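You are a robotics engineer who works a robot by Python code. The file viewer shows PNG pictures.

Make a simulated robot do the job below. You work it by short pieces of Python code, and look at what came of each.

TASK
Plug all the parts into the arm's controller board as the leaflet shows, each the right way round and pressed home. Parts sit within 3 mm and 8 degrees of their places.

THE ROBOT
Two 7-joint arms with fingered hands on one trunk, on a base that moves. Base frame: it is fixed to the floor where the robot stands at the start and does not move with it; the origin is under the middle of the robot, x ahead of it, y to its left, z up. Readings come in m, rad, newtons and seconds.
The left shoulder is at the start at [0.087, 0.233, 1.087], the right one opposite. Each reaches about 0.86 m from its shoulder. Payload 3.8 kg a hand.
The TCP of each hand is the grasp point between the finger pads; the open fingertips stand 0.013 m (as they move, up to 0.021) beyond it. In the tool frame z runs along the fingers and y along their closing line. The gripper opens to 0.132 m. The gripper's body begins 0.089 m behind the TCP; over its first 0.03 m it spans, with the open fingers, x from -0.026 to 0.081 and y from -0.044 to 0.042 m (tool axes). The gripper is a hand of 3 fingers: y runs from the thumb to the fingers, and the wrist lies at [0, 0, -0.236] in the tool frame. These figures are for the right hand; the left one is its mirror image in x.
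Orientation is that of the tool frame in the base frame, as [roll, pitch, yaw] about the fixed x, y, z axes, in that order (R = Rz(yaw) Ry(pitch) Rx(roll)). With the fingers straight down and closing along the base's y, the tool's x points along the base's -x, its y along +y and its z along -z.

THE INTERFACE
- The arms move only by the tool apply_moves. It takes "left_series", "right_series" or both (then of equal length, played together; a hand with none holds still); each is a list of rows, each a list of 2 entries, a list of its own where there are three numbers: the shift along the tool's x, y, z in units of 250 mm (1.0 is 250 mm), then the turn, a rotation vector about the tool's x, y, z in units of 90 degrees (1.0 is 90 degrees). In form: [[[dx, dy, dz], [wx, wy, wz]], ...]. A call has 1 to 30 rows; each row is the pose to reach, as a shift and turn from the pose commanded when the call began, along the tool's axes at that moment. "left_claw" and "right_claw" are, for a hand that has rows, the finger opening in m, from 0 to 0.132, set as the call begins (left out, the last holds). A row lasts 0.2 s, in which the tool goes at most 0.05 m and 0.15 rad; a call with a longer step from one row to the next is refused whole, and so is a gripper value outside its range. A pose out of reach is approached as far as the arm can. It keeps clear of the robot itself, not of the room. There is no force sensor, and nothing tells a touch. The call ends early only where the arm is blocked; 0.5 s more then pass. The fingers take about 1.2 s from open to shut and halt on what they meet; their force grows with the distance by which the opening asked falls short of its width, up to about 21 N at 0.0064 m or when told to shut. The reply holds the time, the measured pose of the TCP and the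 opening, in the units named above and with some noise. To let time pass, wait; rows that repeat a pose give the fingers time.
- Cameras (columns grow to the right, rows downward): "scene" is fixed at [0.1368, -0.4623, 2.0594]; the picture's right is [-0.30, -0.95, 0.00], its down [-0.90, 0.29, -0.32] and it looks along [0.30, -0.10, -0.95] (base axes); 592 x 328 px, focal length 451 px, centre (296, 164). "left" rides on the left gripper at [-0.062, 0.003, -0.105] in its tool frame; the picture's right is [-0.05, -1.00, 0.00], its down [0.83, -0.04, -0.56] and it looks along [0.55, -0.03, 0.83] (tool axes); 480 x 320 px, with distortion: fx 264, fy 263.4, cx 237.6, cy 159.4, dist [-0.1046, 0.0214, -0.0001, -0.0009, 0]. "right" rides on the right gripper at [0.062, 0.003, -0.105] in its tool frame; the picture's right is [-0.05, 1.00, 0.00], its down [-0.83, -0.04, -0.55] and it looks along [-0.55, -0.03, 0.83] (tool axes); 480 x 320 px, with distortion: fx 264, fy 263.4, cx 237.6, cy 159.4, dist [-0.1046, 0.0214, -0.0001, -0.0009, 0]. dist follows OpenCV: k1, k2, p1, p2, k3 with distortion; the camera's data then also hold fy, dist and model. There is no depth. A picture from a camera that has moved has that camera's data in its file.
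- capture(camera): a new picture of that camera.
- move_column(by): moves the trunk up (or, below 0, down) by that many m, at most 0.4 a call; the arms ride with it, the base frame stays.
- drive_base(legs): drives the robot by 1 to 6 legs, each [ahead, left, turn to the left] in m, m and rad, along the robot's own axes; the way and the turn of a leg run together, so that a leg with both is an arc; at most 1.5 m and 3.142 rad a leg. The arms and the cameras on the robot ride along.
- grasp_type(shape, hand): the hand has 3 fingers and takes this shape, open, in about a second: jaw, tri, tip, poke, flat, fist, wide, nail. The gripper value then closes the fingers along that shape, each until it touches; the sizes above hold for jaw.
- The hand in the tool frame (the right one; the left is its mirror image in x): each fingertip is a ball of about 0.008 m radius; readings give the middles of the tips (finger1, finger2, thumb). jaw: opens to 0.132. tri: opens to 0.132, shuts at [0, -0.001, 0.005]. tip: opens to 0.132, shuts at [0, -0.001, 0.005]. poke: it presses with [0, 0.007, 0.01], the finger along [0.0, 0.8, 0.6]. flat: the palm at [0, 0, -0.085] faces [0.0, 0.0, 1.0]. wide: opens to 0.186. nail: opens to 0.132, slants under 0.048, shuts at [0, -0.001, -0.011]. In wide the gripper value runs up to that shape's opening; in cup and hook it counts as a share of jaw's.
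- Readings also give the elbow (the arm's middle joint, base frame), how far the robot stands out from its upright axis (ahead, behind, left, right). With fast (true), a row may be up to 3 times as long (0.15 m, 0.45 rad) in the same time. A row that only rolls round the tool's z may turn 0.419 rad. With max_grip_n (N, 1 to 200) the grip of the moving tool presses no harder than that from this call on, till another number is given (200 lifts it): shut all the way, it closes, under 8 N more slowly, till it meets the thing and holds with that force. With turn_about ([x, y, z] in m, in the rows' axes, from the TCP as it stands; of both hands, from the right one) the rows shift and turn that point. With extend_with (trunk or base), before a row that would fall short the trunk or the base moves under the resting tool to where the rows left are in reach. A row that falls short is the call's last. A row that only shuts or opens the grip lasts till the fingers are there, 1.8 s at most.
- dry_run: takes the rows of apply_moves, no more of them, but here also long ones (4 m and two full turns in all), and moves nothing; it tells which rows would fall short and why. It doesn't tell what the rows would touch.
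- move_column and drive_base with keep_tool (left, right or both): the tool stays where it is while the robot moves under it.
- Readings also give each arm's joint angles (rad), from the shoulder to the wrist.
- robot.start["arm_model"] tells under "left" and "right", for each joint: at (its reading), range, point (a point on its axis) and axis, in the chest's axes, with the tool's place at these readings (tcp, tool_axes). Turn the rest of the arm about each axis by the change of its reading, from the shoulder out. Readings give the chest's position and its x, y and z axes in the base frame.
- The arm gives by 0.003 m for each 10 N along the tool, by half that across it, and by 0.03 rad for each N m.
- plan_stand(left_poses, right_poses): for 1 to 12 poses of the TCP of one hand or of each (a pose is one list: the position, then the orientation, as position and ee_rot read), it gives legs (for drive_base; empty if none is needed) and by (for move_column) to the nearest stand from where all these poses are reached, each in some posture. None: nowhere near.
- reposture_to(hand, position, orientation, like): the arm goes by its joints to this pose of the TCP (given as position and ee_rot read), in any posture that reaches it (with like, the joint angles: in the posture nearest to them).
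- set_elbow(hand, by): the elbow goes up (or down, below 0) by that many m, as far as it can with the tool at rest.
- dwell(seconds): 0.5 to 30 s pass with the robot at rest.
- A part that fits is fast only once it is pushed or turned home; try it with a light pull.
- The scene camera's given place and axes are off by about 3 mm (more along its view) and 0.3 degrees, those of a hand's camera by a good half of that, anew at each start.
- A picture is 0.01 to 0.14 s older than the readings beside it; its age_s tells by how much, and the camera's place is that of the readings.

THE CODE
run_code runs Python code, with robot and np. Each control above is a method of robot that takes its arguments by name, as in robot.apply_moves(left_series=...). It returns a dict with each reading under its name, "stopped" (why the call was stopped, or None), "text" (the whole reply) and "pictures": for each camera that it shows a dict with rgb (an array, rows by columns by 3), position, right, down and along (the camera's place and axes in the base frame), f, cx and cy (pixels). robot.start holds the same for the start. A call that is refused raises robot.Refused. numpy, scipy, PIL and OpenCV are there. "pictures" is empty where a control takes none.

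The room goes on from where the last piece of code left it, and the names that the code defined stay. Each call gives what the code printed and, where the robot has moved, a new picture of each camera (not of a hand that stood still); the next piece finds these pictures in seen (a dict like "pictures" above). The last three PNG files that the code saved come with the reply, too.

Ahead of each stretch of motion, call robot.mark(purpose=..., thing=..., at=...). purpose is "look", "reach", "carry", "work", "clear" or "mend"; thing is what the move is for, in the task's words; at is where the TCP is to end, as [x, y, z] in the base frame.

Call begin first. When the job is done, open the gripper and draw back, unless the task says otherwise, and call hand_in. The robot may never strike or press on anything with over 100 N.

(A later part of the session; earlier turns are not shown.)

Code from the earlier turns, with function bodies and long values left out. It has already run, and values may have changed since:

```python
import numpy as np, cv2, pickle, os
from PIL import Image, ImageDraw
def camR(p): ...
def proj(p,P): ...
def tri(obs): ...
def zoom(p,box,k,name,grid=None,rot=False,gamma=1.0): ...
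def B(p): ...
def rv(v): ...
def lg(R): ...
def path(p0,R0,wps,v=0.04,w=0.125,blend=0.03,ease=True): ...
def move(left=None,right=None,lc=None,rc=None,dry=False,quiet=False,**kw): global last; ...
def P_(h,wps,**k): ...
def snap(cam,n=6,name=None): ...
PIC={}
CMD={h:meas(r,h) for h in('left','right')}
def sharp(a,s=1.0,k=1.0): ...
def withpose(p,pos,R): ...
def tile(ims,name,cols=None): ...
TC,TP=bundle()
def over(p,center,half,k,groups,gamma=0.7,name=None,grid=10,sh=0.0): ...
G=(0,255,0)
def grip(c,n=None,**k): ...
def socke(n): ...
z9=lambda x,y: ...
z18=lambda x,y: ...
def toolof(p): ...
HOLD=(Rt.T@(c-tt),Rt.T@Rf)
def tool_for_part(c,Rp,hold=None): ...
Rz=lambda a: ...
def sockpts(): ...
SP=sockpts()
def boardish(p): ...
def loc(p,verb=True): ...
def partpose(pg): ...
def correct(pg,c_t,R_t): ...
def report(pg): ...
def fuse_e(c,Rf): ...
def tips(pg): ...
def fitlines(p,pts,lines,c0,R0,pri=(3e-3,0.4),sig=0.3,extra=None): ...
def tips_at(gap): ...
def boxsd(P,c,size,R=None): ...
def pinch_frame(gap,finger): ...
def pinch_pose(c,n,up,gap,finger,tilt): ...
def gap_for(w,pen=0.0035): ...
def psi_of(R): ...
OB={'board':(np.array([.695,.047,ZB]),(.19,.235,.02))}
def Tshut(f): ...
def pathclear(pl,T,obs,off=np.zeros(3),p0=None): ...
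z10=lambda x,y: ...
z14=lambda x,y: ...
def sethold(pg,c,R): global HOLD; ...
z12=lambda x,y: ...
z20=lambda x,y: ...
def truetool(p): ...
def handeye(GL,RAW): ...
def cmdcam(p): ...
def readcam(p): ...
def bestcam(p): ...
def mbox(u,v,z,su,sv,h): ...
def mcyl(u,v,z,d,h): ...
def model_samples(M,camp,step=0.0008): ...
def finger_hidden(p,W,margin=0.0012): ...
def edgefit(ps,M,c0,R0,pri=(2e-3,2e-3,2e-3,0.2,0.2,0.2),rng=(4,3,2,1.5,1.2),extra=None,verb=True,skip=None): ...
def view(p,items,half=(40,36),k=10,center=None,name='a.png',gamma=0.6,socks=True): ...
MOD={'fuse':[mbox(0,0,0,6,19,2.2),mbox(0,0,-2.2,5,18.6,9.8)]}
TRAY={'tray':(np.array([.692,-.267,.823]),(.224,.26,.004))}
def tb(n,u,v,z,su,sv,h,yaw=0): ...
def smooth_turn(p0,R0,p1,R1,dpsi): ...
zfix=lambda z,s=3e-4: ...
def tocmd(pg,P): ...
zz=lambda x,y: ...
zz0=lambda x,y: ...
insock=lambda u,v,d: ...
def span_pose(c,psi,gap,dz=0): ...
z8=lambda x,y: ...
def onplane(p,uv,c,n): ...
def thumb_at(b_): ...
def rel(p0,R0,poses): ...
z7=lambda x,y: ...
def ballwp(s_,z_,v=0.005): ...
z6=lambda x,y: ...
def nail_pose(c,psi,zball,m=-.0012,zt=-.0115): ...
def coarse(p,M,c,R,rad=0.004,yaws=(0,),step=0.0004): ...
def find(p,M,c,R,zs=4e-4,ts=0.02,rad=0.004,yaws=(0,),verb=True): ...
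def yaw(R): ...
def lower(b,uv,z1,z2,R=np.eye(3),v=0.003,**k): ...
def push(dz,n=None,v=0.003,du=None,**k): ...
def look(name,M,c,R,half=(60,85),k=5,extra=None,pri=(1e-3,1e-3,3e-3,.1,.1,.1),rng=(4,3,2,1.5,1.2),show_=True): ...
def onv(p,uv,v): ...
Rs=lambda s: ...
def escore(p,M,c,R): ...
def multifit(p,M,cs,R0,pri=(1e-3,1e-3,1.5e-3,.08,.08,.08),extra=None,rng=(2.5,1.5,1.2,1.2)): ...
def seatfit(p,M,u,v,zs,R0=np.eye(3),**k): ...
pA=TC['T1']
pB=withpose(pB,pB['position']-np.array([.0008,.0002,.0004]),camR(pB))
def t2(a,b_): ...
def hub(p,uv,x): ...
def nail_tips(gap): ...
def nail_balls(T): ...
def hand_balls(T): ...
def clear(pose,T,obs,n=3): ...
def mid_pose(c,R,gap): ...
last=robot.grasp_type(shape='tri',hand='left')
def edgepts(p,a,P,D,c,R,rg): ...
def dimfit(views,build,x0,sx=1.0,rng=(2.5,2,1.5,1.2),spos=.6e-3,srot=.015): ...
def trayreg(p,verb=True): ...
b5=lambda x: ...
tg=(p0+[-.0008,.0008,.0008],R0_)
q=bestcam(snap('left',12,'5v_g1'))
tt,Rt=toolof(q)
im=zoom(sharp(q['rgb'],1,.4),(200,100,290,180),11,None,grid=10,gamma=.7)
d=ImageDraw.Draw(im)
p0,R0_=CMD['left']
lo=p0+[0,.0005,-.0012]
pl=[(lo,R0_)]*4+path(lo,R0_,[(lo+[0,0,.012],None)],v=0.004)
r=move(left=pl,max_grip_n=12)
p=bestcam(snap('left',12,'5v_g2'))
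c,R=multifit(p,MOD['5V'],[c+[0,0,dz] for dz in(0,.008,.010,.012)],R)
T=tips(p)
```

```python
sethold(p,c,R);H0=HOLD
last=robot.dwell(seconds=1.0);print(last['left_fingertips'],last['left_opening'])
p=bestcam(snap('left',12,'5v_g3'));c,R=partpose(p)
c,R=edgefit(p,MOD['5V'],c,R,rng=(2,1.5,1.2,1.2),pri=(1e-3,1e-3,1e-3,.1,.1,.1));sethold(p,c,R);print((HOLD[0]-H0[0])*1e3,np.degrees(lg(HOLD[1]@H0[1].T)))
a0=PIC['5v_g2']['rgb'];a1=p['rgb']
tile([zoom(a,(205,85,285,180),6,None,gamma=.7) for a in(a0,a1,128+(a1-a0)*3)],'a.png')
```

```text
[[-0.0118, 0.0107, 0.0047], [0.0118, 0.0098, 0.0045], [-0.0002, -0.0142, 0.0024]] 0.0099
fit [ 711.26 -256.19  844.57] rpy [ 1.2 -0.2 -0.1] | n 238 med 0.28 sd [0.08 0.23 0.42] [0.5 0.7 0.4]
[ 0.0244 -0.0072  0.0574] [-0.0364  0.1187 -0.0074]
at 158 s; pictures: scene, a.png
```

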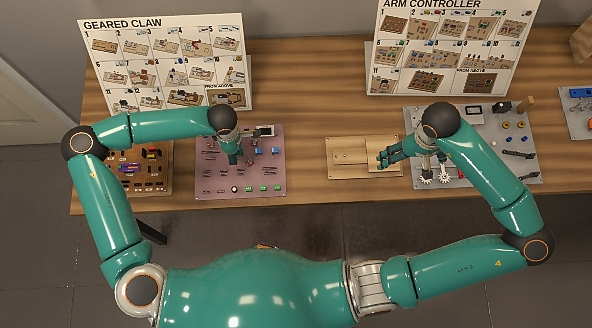

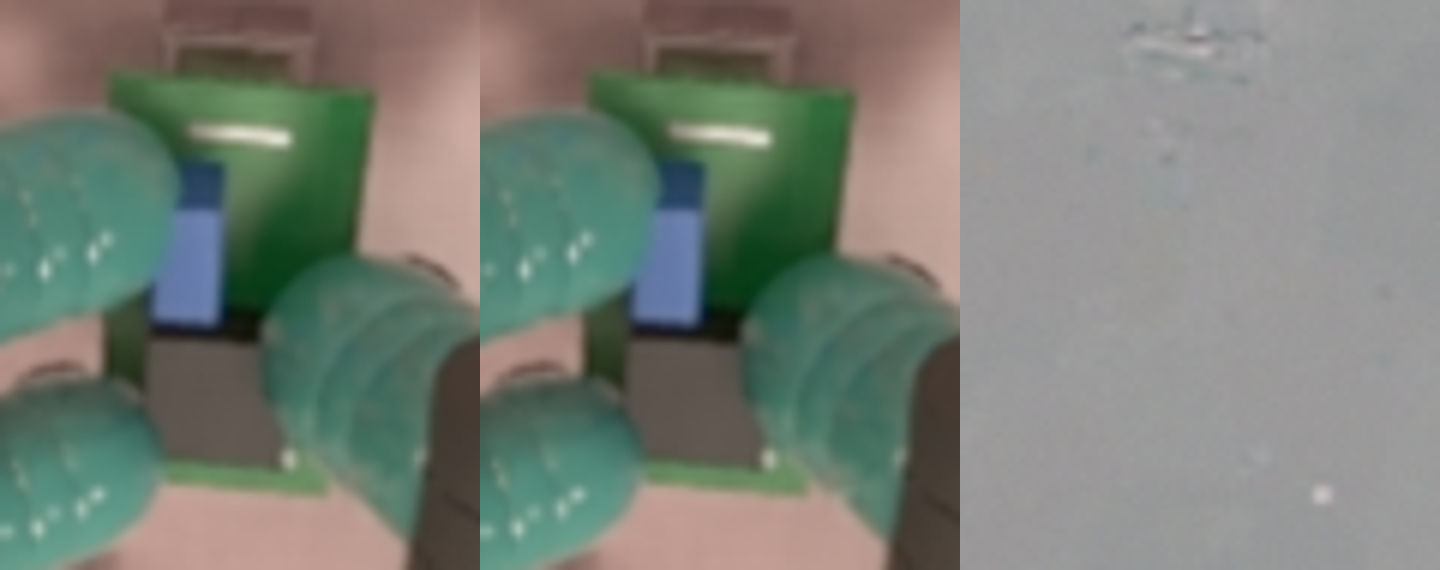

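```python
p0,R0_=CMD['left']
OFF0=np.array([.0006,-.0004,-.0008])
pt,Rt=tool_for_part([.6712,-.0279,.8675],rv([.006,0,0]));pt=pt-OFF0
wps=[(p0+[-.002,.004,.020],None,.015),(np.array([.680,-.15,.895]),Rt),(pt+[0,-.012,.010],Rt),(pt,Rt,.012)]
r=move(left=P_('left',wps,v=0.035));print(r['left_fingertips'])
b=loc(snap('left',12,'5v_b'));c,R=report(b)
c,R=edgefit(b,MOD['5V'],c,R,rng=(2.5,1.5,1.2,1.2),pri=(1e-3,1e-3,1e-3,.1,.1,.1));T=tips(b);print('rel',np.round((T-c)@R*1e3,1).tolist())
view(b,[(MOD['5V'],c,R,G)],half=(60,65),k=7)
```

```text
t 160.3 stopped None chest [0.1862, -0.3906, 1.0742]
left T [ 0.6724 -0.0269  0.8819] err mm [ 0.   0.7 -0.4] rot err deg [ 0.15  0.07 -0.11] open 0.0099 q [2.112, 1.676, -1.62, 2.168, -1.398, 1.346, -2.222]
[[-0.0118, 0.0107, 0.0047], [0.0118, 0.0098, 0.0045], [-0.0002, -0.0142, 0.0024]]
cell 0 0 cost 0.135 next 0.136 | tool-cmd mm [ 1.34 -0.84 -1.46] deg [ 0.19  0.06 -0.1 ]
part [671.93 -28.29 866.84] [ 0.5  0.1 -0.1]
fit [672.22 -28.51 867.11] rpy [ 0.2 -1.2 -1.1] | n 224 med 0.26 sd [0.09 0.22 0.43] [0.5 0.7 0.4]
tips [[684.6, -40.2, 876.7], [683.7, -16.6, 876.6], [659.6, -28.6, 877.8]]
rel [[12.8, -11.4, 9.3], [11.4, 12.2, 9.2], [-12.4, -0.3, 11.0]]
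box (181, 65) k 7
at 160 s; pictures: scene, left, a.png
```

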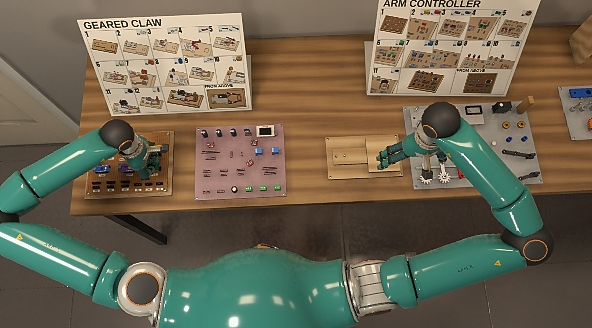

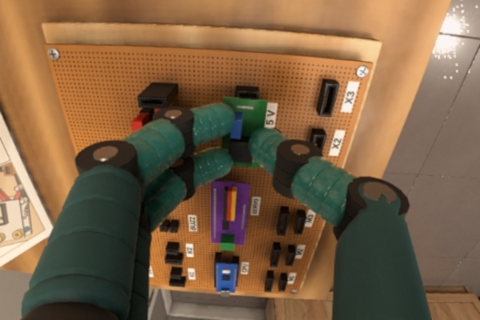

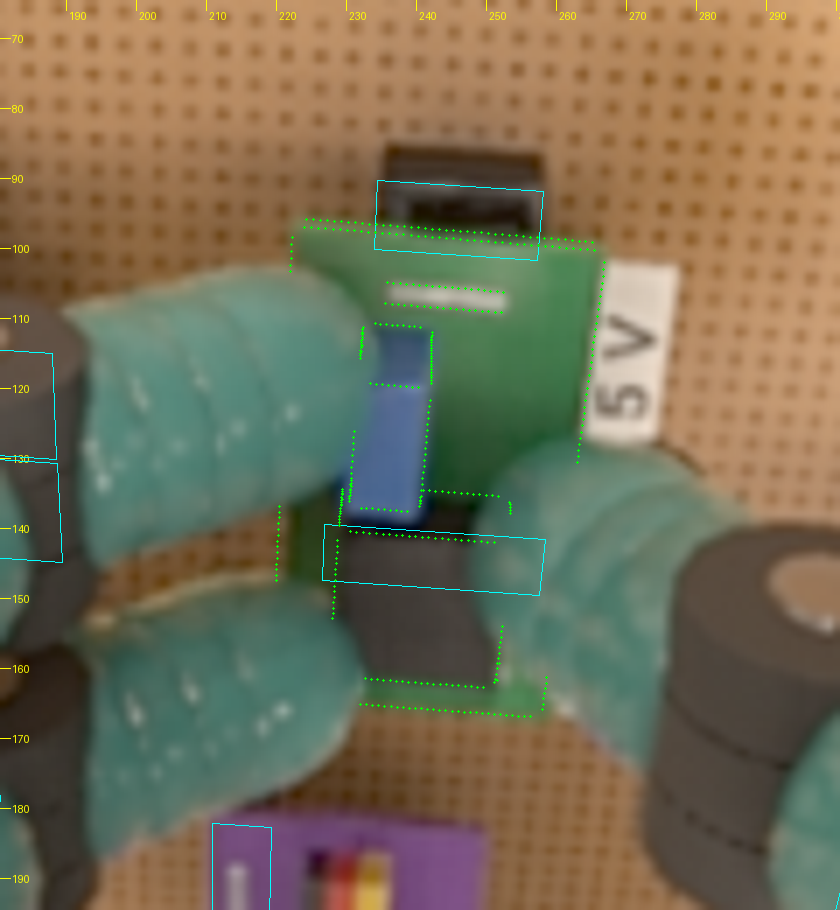

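```python
print(SP.shape)
r=lower(b,(.6712,-.0277),.8625,.857,R=rv([.005,0,0]));print(r['left_fingertips'])
b=loc(snap('left',12,'5v_b2'));c,R=report(b)
c,R=edgefit(b,MOD['5V'],c,R,rng=(2.5,1.5,1.2,1.2),pri=(1e-3,1e-3,1e-3,.1,.1,.1));T=tips(b);print('rel',np.round((T-c)@R*1e3,1).tolist())
view(b,[(MOD['5V'],c,R,G)],half=(60,65),k=7)
```

```text
(2552, 3)
t 161.4 stopped None chest [0.186, -0.3907, 1.0742]
left T [ 0.6703 -0.0254  0.8737] err mm [-1.3  1.5  1.3] rot err deg [-0.12  0.01  0.37] open 0.0099 q [2.091, 1.679, -1.625, 2.173, -1.41, 1.321, -2.215]
[[-0.0118, 0.0107, 0.0047], [0.0118, 0.0098, 0.0045], [-0.0002, -0.0142, 0.0024]]
cell 0 0 cost 0.130 next 0.133 | tool-cmd mm [ 1.03 -0.98  0.67] deg [0.   0.06 0.34]
part [670.89 -27.9  859.14] [0.1 0.  0.4]
fit [670.94 -28.06 859.65] rpy [ 0.8  0.3 -0.1] | n 238 med 0.25 sd [0.09 0.21 0.42] [0.5 0.7 0.4]
tips [[683.7, -39.6, 869.1], [682.5, -16.0, 868.8], [658.6, -28.3, 870.1]]
rel [[12.7, -11.4, 9.6], [11.5, 12.2, 9.1], [-12.4, -0.1, 10.4]]
box (182, 66) k 7
at 161 s; pictures: scene, left, a.png
```

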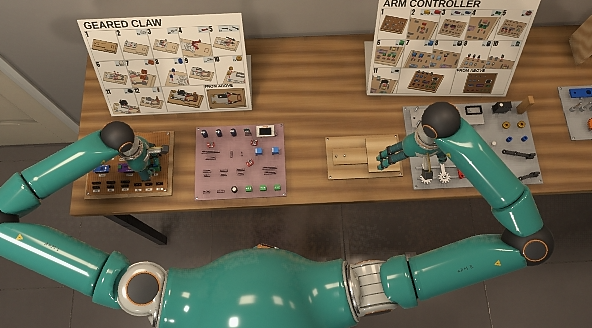

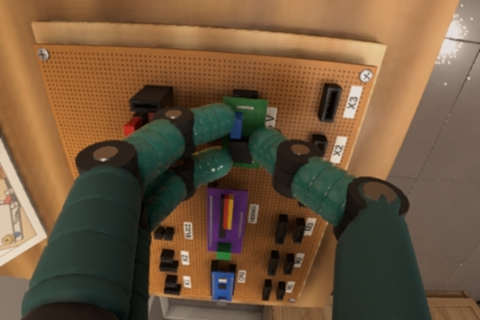

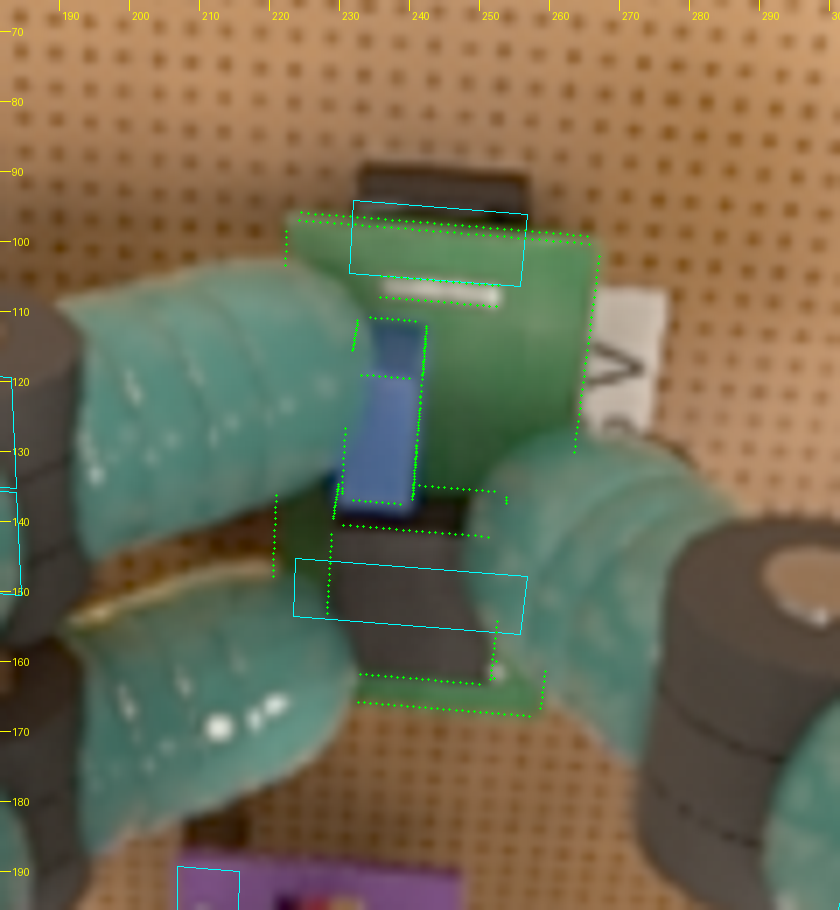

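```python
robot.mark(purpose='work',thing='green 5V module',at=B([.671,-.027,.868]))
r=push(.009,16,du=-.0005)
b=loc(snap('left',12,'5v_b3'))
c,R=seatfit(b,MOD['5V'],.6712,-.0279,(.853,.854,.855,.856,.857,.858));T=tips(b);print('rel',np.round((T-c)@R*1e3,1).tolist())
view(b,[(MOD['5V'],c,R,G)],half=(60,65),k=7)
```

```text
t 162.6 stopped None chest [0.1858, -0.3909, 1.0742]
left T [ 0.6727 -0.027   0.8678] err mm [ 1.5 -0.1  4.4] rot err deg [-0.12 -0.28  0.38] open 0.0106 q [2.075, 1.679, -1.628, 2.176, -1.426, 1.302, -2.213]
[[-0.0118, 0.0107, 0.0047], [0.0118, 0.0098, 0.0045], [-0.0001, -0.0129, 0.0032]]
cell 0 0 cost 0.115 next 0.122 | tool-cmd mm [ 1.88 -0.85  3.28] deg [-0.11 -0.16  0.3 ]
best 1.018 [671.36 -28.32 854.19] [-0.7  0.5 -1.1] | others [(1.013, np.float64(854.7)), (1.004, np.float64(855.1)), (0.997, np.float64(855.5)), (0.669, np.float64(857.0)), (0.638, np.float64(857.1))]
tips [[684.1, -39.5, 862.7], [682.9, -15.9, 862.4], [660.3, -28.1, 862.9]]
rel [[12.8, -11.0, 8.5], [11.2, 12.5, 8.5], [-11.2, -0.1, 8.6]]
box (182, 66) k 7
at 163 s; pictures: scene, left, a.png
```

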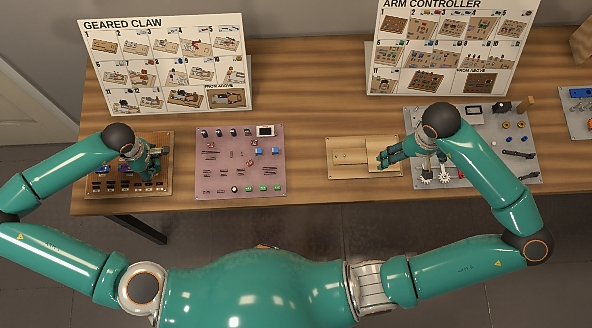

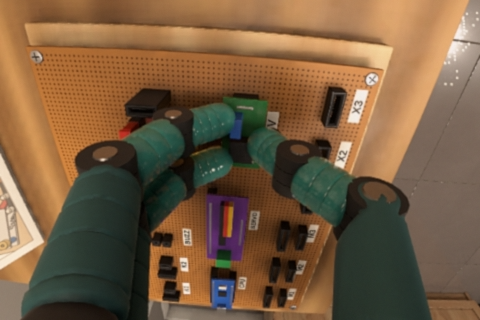

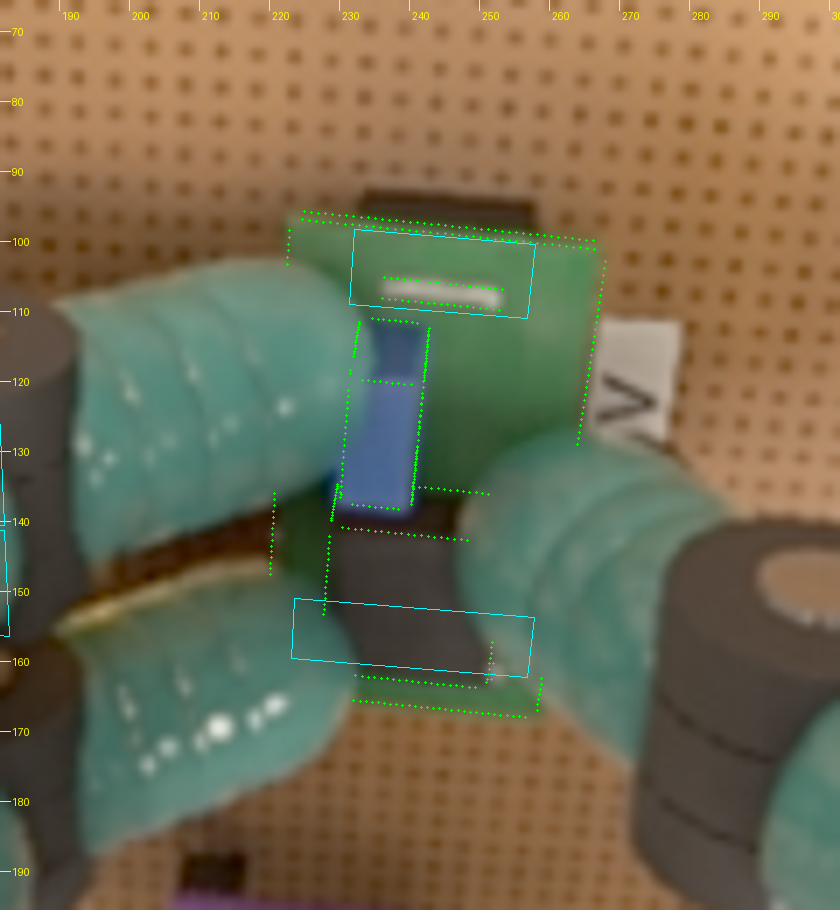

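```python
z0=toolof(b)[0][2]
r=push(.004,du=-.0005)
b=loc(snap('left',12,'5v_b4'));print('tool went',(toolof(b)[0][2]-z0)*1e3)
c,R=seatfit(b,MOD['5V'],.6712,-.0279,(.853,.854,.855));T=tips(b);print('rel',np.round((T-c)@R*1e3,1).tolist())
view(b,[(MOD['5V'],c,R,G)],half=(60,65),k=7)
```

```text
t 163.3 stopped None chest [0.1841, -0.3918, 1.0741]
left T [ 0.6726 -0.0264  0.8679] err mm [2.  0.5 8.5] rot err deg [-0.18 -0.45  0.21] open 0.0111 q [2.072, 1.679, -1.627, 2.178, -1.433, 1.297, -2.211]
[[-0.0118, 0.0107, 0.0047], [0.0125, 0.0101, 0.0036], [-0.0001, -0.0129, 0.0032]]
cell 0 0 cost 0.111 next 0.118 | tool-cmd mm [ 2.28 -0.85  6.64] deg [-0.1  -0.36  0.29]
tool went -0.6398734007702078
best 1.011 [671.29 -28.35 853.83] [-0.8 -0.6 -0.9] | others [(1.003, np.float64(854.4)), (0.936, np.float64(855.2))]
tips [[684.0, -39.5, 862.1], [683.0, -15.2, 862.7], [660.2, -28.1, 862.2]]
rel [[12.9, -11.1, 8.0], [11.6, 13.2, 9.0], [-11.0, 0.0, 8.5]]
box (182, 66) k 7
at 163 s; pictures: scene, a.png
```

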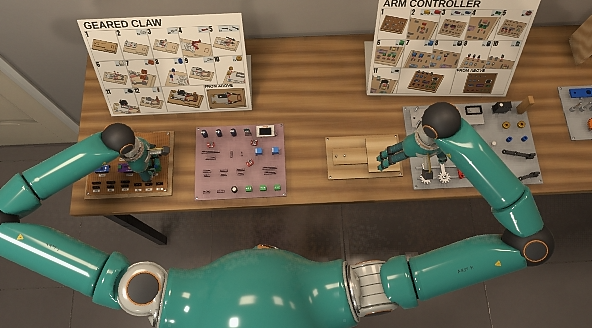

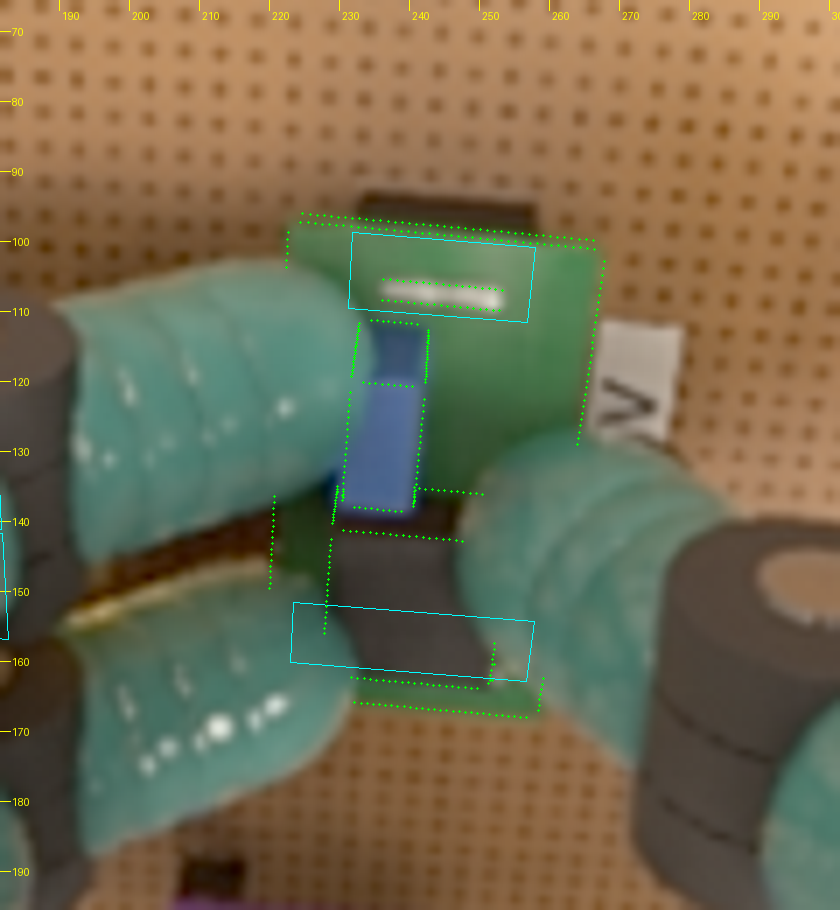

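```python
z0=toolof(b)[0][2];p0,R0_=CMD['left']
r=move(left=P_('left',[(p0+[.001,0,.0105],None)],v=0.004));print(r['left_fingertips'])
b=loc(snap('left',12,'5v_pull'));print('tool went',(toolof(b)[0][2]-z0)*1e3)
c,R=seatfit(b,MOD['5V'],.6712,-.0279,(.853,.854,.855,.856))
OB['5V']=(np.array([.6712,-.0279,.8541]),np.array([.021,.038,.012]));OB['5Vi']=(np.array([.6712,-.0219,.8611]),np.array([.012,.012,.007]));OB['5Vt']=(np.array([.6742,-.0359,.8641]),np.array([.0047,.009,.01]));TRAY.pop('5V',None)
def trayfix(p):
    d,RR=trayreg(p,False);c0=np.array([.664,-.207,.831]);return withpose(p,c0+RR.T@(p['position']-c0-d),RR.T@camR(p))
pC=bestcam(PIC['5v_h']);pD=bestcam(PIC['5v_h2'])
tile([over(pC,np.array([.678,-.301,.838]),36,8,[],sh=.4),over(pC,np.array([.742,-.3115,.838]),36,8,[],sh=.4),over(pD,np.array([.678,-.301,.838]),36,8,[],sh=.4),over(pD,np.array([.7415,-.184,.838]),24,12,[],sh=.4)],'a.png',2)
```

```text
t 164.3 stopped None chest [0.1863, -0.3905, 1.0742]
left T [ 0.6721 -0.0269  0.869 ] err mm [ 0.5 -0.1 -0.9] rot err deg [-0.12  0.01  0.43] open 0.0101 q [2.072, 1.677, -1.621, 2.176, -1.422, 1.309, -2.211]
[[-0.0118, 0.0107, 0.0047], [0.0122, 0.0105, 0.005], [-0.0001, -0.0129, 0.0032]]
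cell 0 0 cost 0.119 next 0.125 | tool-cmd mm [ 0.84 -0.84 -3.18] deg [-0.01  0.08  0.31]
tool went 0.6850437634299267
best 1.030 [670.98 -28.01 853.15] [-0.5 -0.3 -0.4] | others [(1.029, np.float64(853.4)), (0.967, np.float64(854.4)), (0.952, np.float64(854.4))]
box (290, 8) k 8
box (147, -27) k 8
box (295, 18) k 8
box (164, 212) k 12
at 164 s; pictures: scene, a.png
```

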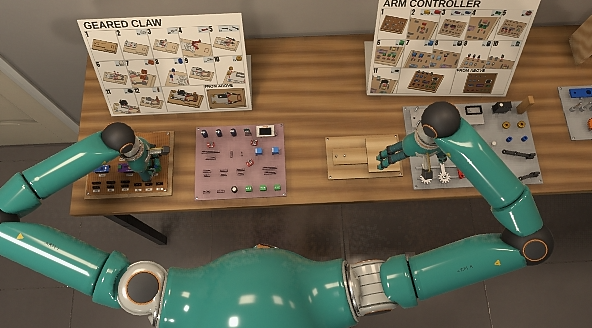

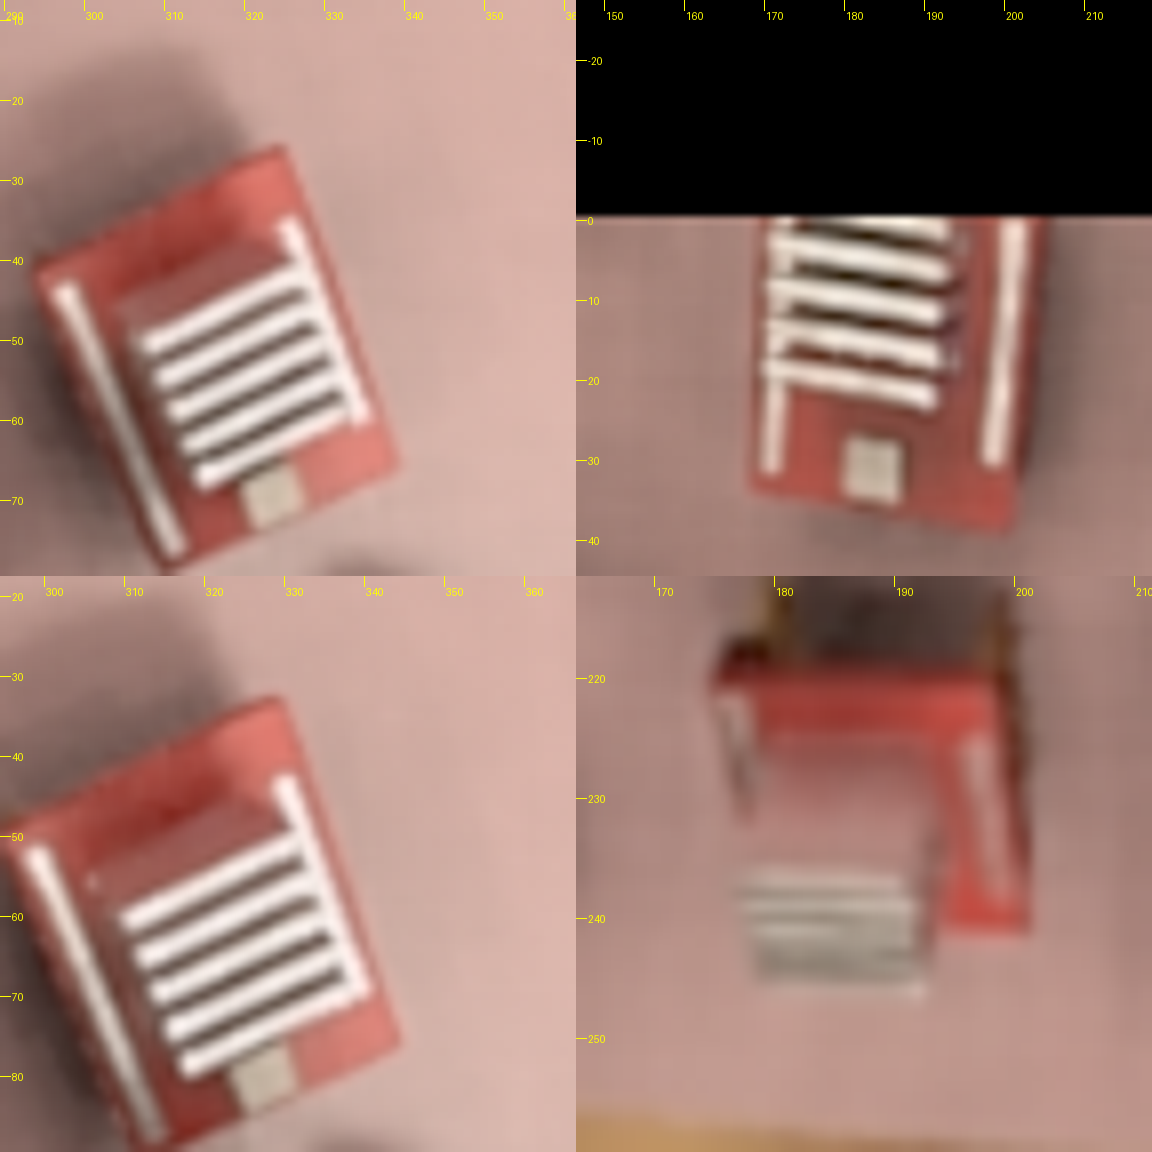

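```python
bd=lambda x:[mbox(0,0,0,x[0],x[1],1.6),mbox(0,x[2],x[3],x[4],x[5],x[3]),mbox(0,x[6],x[7],3.2,3.2,x[7]),mbox(6.35,0,.3,1.5,x[8],.3),mbox(-6.35,0,.3,1.5,x[9],.3)]
x0=[15.3,20.3,-1.5,10.5,9,9,7.3,2,18.5,14];Md=bd(x0)
def t3(o):
    X,e=tri([(q,np.array(uv,float)) for q,uv in o]);return np.round(X*1e3,1),np.round(np.abs(e).max(),1)
print(t3([(pA,(305.8,48.3)),(pB,(408.2,127.6)),(pD,(191.6,245.5))]),t3([(pA,(318.3,60)),(pB,(417.5,146)),(pD,(177.3,236.3))]))
DR={}
for nm,c_,y_,vs in(('dA',(.7415,-.184),3,(pA,pB,pD)),('dB',(.678,-.301),30,(pD,pC,pB)),('dC',(.742,-.3115),-3,(pA,pC))):
    c1,R1=coarse(vs[0],Md,np.array([*c_,.8342]),Rz(y_),0.005,(-6,-3,0,3,6))
    DR[nm]=edgefit(list(vs),Md,c1,R1,rng=(2.5,2,1.5),pri=(2e-3,2e-3,1e-3,.01,.01,.1))
views=[(pA,*DR['dA']),(pB,*DR['dA']),(pD,*DR['dA']),(pD,*DR['dB']),(pC,*DR['dB']),(pB,*DR['dB']),(pA,*DR['dC']),(pC,*DR['dC'])]
Md,ps=dimfit(views,bd,x0)
tile([view(v[0],[(Md,*ps[i],G)],half=(30,30),k=6,socks=False,name=None) for i,v in enumerate(views)],'a.png',4)
```

```text
(array([ 738. , -182. ,  843.4]), np.float64(1.2)) (array([ 747.2, -189.9,  843.7]), np.float64(0.5))
fit [ 742.46 -184.29  833.48] rpy [ 0.6 -0.5  5. ] | n 838 med 0.49 sd [0.06 0.05 0.08] [0.3 0.4 0.4]
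fit [ 680.47 -296.15  833.61] rpy [ 1.   0.6 31.9] | n 915 med 0.48 sd [0.04 0.04 0.09] [0.3 0.3 0.2]
fit [ 741.67 -309.55  834.36] rpy [ 0.3 -0.2 -7. ] | n 470 med 0.45 sd [0.07 0.07 0.25] [0.5 0.4 0.5]
dims [13.94, 20.46, -1.83, 10.28, 8.86, 9.14, 7.62, 2.36, 18.5, 14.0]
   [ 742.55 -184.13  833.57] [ 0.6 -0.6  5. ]
   [ 742.24 -184.27  833.37] [ 0.6 -0.6  4.9]
   [ 742.48 -184.29  833.47] [ 0.7 -0.5  4.9]
   [ 680.44 -296.12  833.52] [ 0.9  0.7 32. ]
   [ 680.4  -295.85  833.64] [ 0.9  0.7 32. ]
   [ 680.26 -296.16  833.6 ] [ 0.9  0.6 31.9]
   [ 741.77 -309.58  834.4 ] [ 0.3 -0.2 -7. ]
   [ 741.62 -309.65  834.32] [ 0.4 -0.2 -7. ]
box (277, 25) k 6
box (369, 89) k 6
box (159, 196) k 6
box (288, 31) k 6
box (285, 22) k 6
box (206, 217) k 6
box (269, 179) k 6
box (158, -17) k 6
at 164 s; pictures: a.png
```

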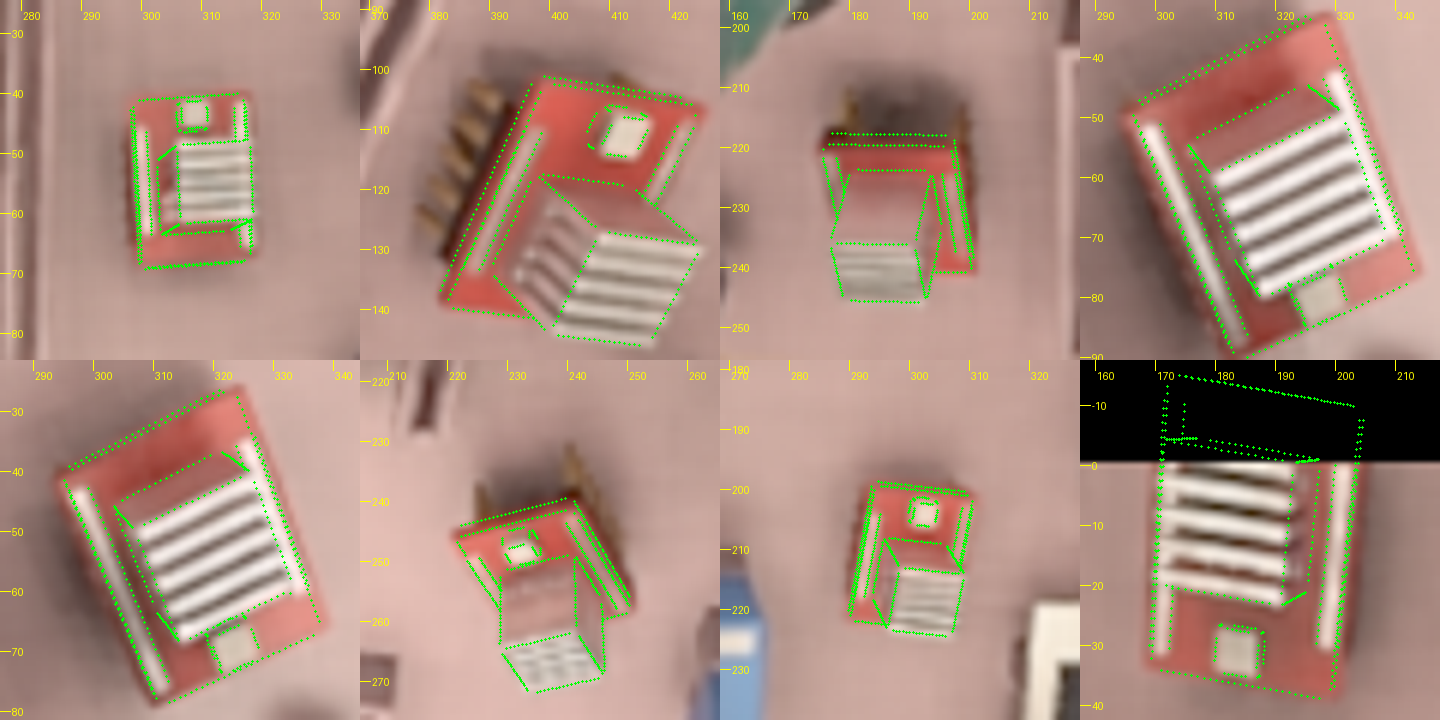

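```python
MOD['drv']=bd([15.3,20.4,-1.8,10.2,9,9,7.6,2.3,17.8,14.2])
DR={'dA':(np.array([.7424,-.1843,.8336]),Rz(5)),'dB':(np.array([.6803,-.2963,.8336]),Rz(32)),'dC':(np.array([.7417,-.3098,.8336]),Rz(-7))}
def boxes(nm,M,c,R,idx): return {nm+str(i):(c+R@M[i][1],M[i][2],R) for i in idx}
for k,(c_,R_) in DR.items():TRAY.pop(k,None);TRAY.update(boxes(k,MOD['drv'],c_,R_,(0,1)))
g9=gap_for(.009);print(g9)
def drv_pose(c,R,sg,fi,lean,h=.009): return pinch_pose(c+R@[0,-.0018,h],sg*R[:,0],R[:,2],g9,fi,lean)
def shut_tips(g,fi,ys=.002):
    T=tips_at(g);T[1-fi,1]=ys;return T
ob2=dict(OB);ob2.update(boxes('m1',MOD['drv'],np.array([.63145,.1318,.8541]),np.eye(3),(0,1)));ob2.update(boxes('m2',MOD['drv'],np.array([.63145,.0918,.8541]),np.eye(3),(0,)))
for sg in(1,-1):
  for fi,lean in((0,0),(0,12),(1,0),(1,12)):
    print('sg',sg,'finger',fi,'lean',lean)
    for k in DR:
        P=drv_pose(*DR[k],sg,fi,lean);print('  ',k,psi_of(P[1]),'open',clear(P,tips_at(.0275),TRAY,3),'shut',clear(P,shut_tips(g9,fi),{q:v for q,v in TRAY.items() if q!=k+'1'},2))
    P=drv_pose(np.array([.63145,.0918,.8541]),np.eye(3),sg,fi,lean,.008);print('   M2 open',clear(P,tips_at(.0275),ob2,3),'shut',clear(P,shut_tips(g9,fi),ob2,3))
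```

```text
0.017839562774911274
sg 1 finger 0 lean 0
   dA 39.0 open [(-5.9, 'C1', 'f1'), (0.3, 'hpl', 'th'), (2.0, 'dA1', 'th')] shut [(-3.7, 'C1', 'f1'), (0.7, 'dA0', 'f2')]
   dB 66.0 open [(0.2, 'hd3f', 'f2'), (2.0, 'dB1', 'th'), (3.0, 'dB0', 'th')] shut [(0.7, 'dB0', 'f2'), (4.9, 'hd3f', 'f2')]
   dC 27.0 open [(-7.1, 'radio', 'f1'), (-4.0, 'K1', 'th'), (-0.0, 'oled', 'f1')] shut [(-2.3, 'radio', 'f1'), (-1.3, 'oled', 'f1')]
   M2 open [(2.2, 'm20', 'th'), (2.7, 'm11', 'f2'), (3.4, 'm10', 'f2')] shut [(0.0, 'm20', 'f2'), (0.9, 'M20', 'f1'), (2.1, 'M21', 'f2')]
sg 1 finger 0 lean 12
   dA 37.9 open [(-3.1, 'C1', 'f1'), (0.2, 'hpl', 'th'), (2.0, 'dA1', 'f1')] shut [(-0.8, 'C1', 'f1'), (0.7, 'dA0', 'f1')]
   dB 64.9 open [(2.0, 'dB1', 'f1'), (2.6, 'dB0', 'th'), (5.1, 'hd3f', 'f2')] shut [(0.7, 'dB0', 'f1'), (5.5, 'hd3f', 'f2')]
   dC 25.9 open [(-4.7, 'K1', 'th'), (-3.6, 'radio', 'f1'), (-0.1, 'oled', 'f1')] shut [(-1.3, 'oled', 'f1'), (-0.8, 'K1', 'th')]
   M2 open [(1.8, 'm20', 'th'), (4.0, 'm10', 'f2'), (4.3, 'M21', 'th')] shut [(0.3, 'm20', 'th'), (1.8, 'M20', 'f1'), (1.8, 'M21', 'th')]
sg 1 finger 1 lean 0
   dA -29.0 open [(-2.4, 'C2', 'f2'), (0.3, 'hpl', 'th'), (2.0, 'dA1', 'f2')] shut [(0.7, 'dA0', 'f2'), (0.9, 'C2', 'f2')]
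   dB -2.0 open [(-3.3, 'K1', 'f1'), (2.0, 'dB1', 'f2'), (3.0, 'dB0', 'th')] shut [(0.7, 'dB0', 'f2'), (4.3, 'K1', 'f1')]
   dC -41.0 open [(-6.3, 'oled', 'f2'), (1.2, 'K1', 'th'), (2.0, 'dC1', 'th')] shut [(-3.6, 'oled', 'f2'), (0.7, 'dC0', 'f2')]
   M2 open [(2.2, 'm20', 'th'), (3.3, 'M30', 'f1'), (3.7, 'M20', 'f2')] shut [(0.3, 'm20', 'th'), (0.9, 'M20', 'f2'), (2.5, 'M21', 'th')]
sg 1 finger 1 lean 12
   dA -27.9 open [(-0.2, 'hpl', 'th'), (1.3, 'C2', 'f1'), (2.0, 'dA1', 'f2')] shut [(0.7, 'dA0', 'f2'), (2.4, 'hpl', 'th')]
   dB -0.9 open [(0.5, 'K1', 'f1'), (2.0, 'dB1', 'f2'), (2.6, 'dB0', 'th')] shut [(0.7, 'dB0', 'f2'), (8.2, 'tray', 'f2')]
   dC -39.9 open [(-5.3, 'oled', 'f2'), (1.1, 'K1', 'th'), (2.0, 'dC1', 'th')] shut [(-2.5, 'oled', 'f2'), (0.7, 'dC0', 'f2')]
   M2 open [(1.8, 'm20', 'th'), (4.3, 'M21', 'th'), (4.5, 'M20', 'f2')] shut [(0.3, 'm20', 'th'), (1.8, 'M20', 'f2'), (1.8, 'M21', 'th')]
sg -1 finger 0 lean 0
   dA -141.0 open [(-3.8, 'C1', 'th'), (0.7, 'hpl', 'f1'), (2.0, 'dA1', 'th')] shut [(-0.4, 'C1', 'th'), (0.7, 'dA0', 'f1')]
   dB -114.0 open [(2.0, 'dB1', 'th'), (3.0, 'dB0', 'th'), (3.9, 'K1', 'f2')] shut [(0.7, 'dB0', 'f1'), (1.0, 'K1', 'f2')]
   dC -153.0 open [(-4.5, 'K1', 'f1'), (-4.2, 'radio', 'th'), (-0.0, 'oled', 'th')] shut [(-1.3, 'K1', 'f1'), (-1.3, 'oled', 'th')]
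   M2 open [(2.2, 'm20', 'th'), (2.9, 'M30', 'f2'), (3.7, 'M21', 'f1')] shut [(0.3, 'm20', 'th'), (0.9, 'M21', 'f1'), (2.5, 'M20', 'th')]
sg -1 finger 0 lean 12
   dA -142.1 open [(-6.7, 'C1', 'th'), (0.8, 'hpl', 'f1'), (2.0, 'dA1', 'f1')] shut [(-3.1, 'C1', 'th'), (0.7, 'dA0', 'f1')]
   dB -115.1 open [(2.0, 'dB1', 'f1'), (2.6, 'dB0', 'th'), (4.1, 'K1', 'f2')] shut [(0.7, 'dB0', 'f1'), (1.1, 'K1', 'f2')]
   dC -154.1 open [(-6.0, 'radio', 'th'), (-4.0, 'K1', 'f1'), (-0.1, 'oled', 'th')] shut [(-4.1, 'radio', 'th'), (-1.3, 'oled', 'th')]
   M2 open [(1.8, 'm20', 'th'), (4.3, 'M20', 'th'), (4.6, 'M21', 'f1')] shut [(0.3, 'm20', 'th'), (1.8, 'M20', 'th'), (1.8, 'M21', 'f1')]
sg -1 finger 1 lean 0
   dA 151.0 open [(0.7, 'C2', 'th'), (0.7, 'hpl', 'f2'), (2.0, 'dA1', 'f2')] shut [(0.7, 'dA0', 'f1'), (4.1, 'hpl', 'f2')]
   dB 178.0 open [(0.5, 'hd3f', 'f1'), (2.0, 'dB1', 'f2'), (3.0, 'dB0', 'th')] shut [(0.7, 'dB0', 'f1'), (7.3, 'tray', 'f1')]
   dC 139.0 open [(-5.9, 'oled', 'th'), (1.2, 'K1', 'f2'), (2.0, 'dC1', 'th')] shut [(-2.6, 'oled', 'th'), (0.7, 'dC0', 'f1')]
   M2 open [(2.2, 'm20', 'th'), (2.7, 'm11', 'f1'), (3.4, 'm10', 'f1')] shut [(0.0, 'm20', 'f1'), (0.1, 'M20', 'f1'), (0.9, 'M21', 'f2')]
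sg -1 finger 1 lean 12
   dA 152.1 open [(-3.6, 'C2', 'th'), (0.7, 'hpl', 'f2'), (2.0, 'dA1', 'f2')] shut [(0.4, 'C2', 'th'), (0.7, 'dA0', 'f2')]
   dB 179.1 open [(2.0, 'dB1', 'f2'), (2.6, 'dB0', 'th'), (4.6, 'hd3f', 'f1')] shut [(0.7, 'dB0', 'f2'), (8.2, 'tray', 'f2')]
   dC 140.1 open [(-6.4, 'oled', 'th'), (1.0, 'K1', 'f2'), (2.0, 'dC1', 'th')] shut [(-3.7, 'oled', 'th'), (0.7, 'dC0', 'f2')]
   M2 open [(1.8, 'm20', 'th'), (4.0, 'm10', 'f1'), (4.3, 'M20', 'th')] shut [(0.3, 'm20', 'th'), (1.8, 'M20', 'th'), (1.8, 'M21', 'f2')]
at 164 s; pictures: none, as the robot has not moved
```

```python
pE=bestcam(PIC['servo_h']);pF=bestcam(PIC['red_h2'])
tile([over(q,np.array([.772,-.294,.845]),32,8,[],sh=.4) for q in(pA,pC,pD,pE,pF,bestcam(PIC['cpu_g4']))],'a.png',3)
tile([over(q,np.array([.770,-.345,.84]),46,6,[],sh=.4) for q in(pA,pB,pE,pF,TC['L1'],bestcam(PIC['servo_h2']))],'b.png',3)
```

```text
box (310, 166) k 8
box (83, 18) k 8
box (65, 29) k 8
box (287, 239) k 8
box (244, 262) k 8
box (334, 245) k 8
box (285, 206) k 6
box (285, 259) k 6
box (210, 217) k 6
box (196, 248) k 6
box (168, -88) k 6
box (95, 232) k 6
at 164 s; pictures: a.png, b.png
```

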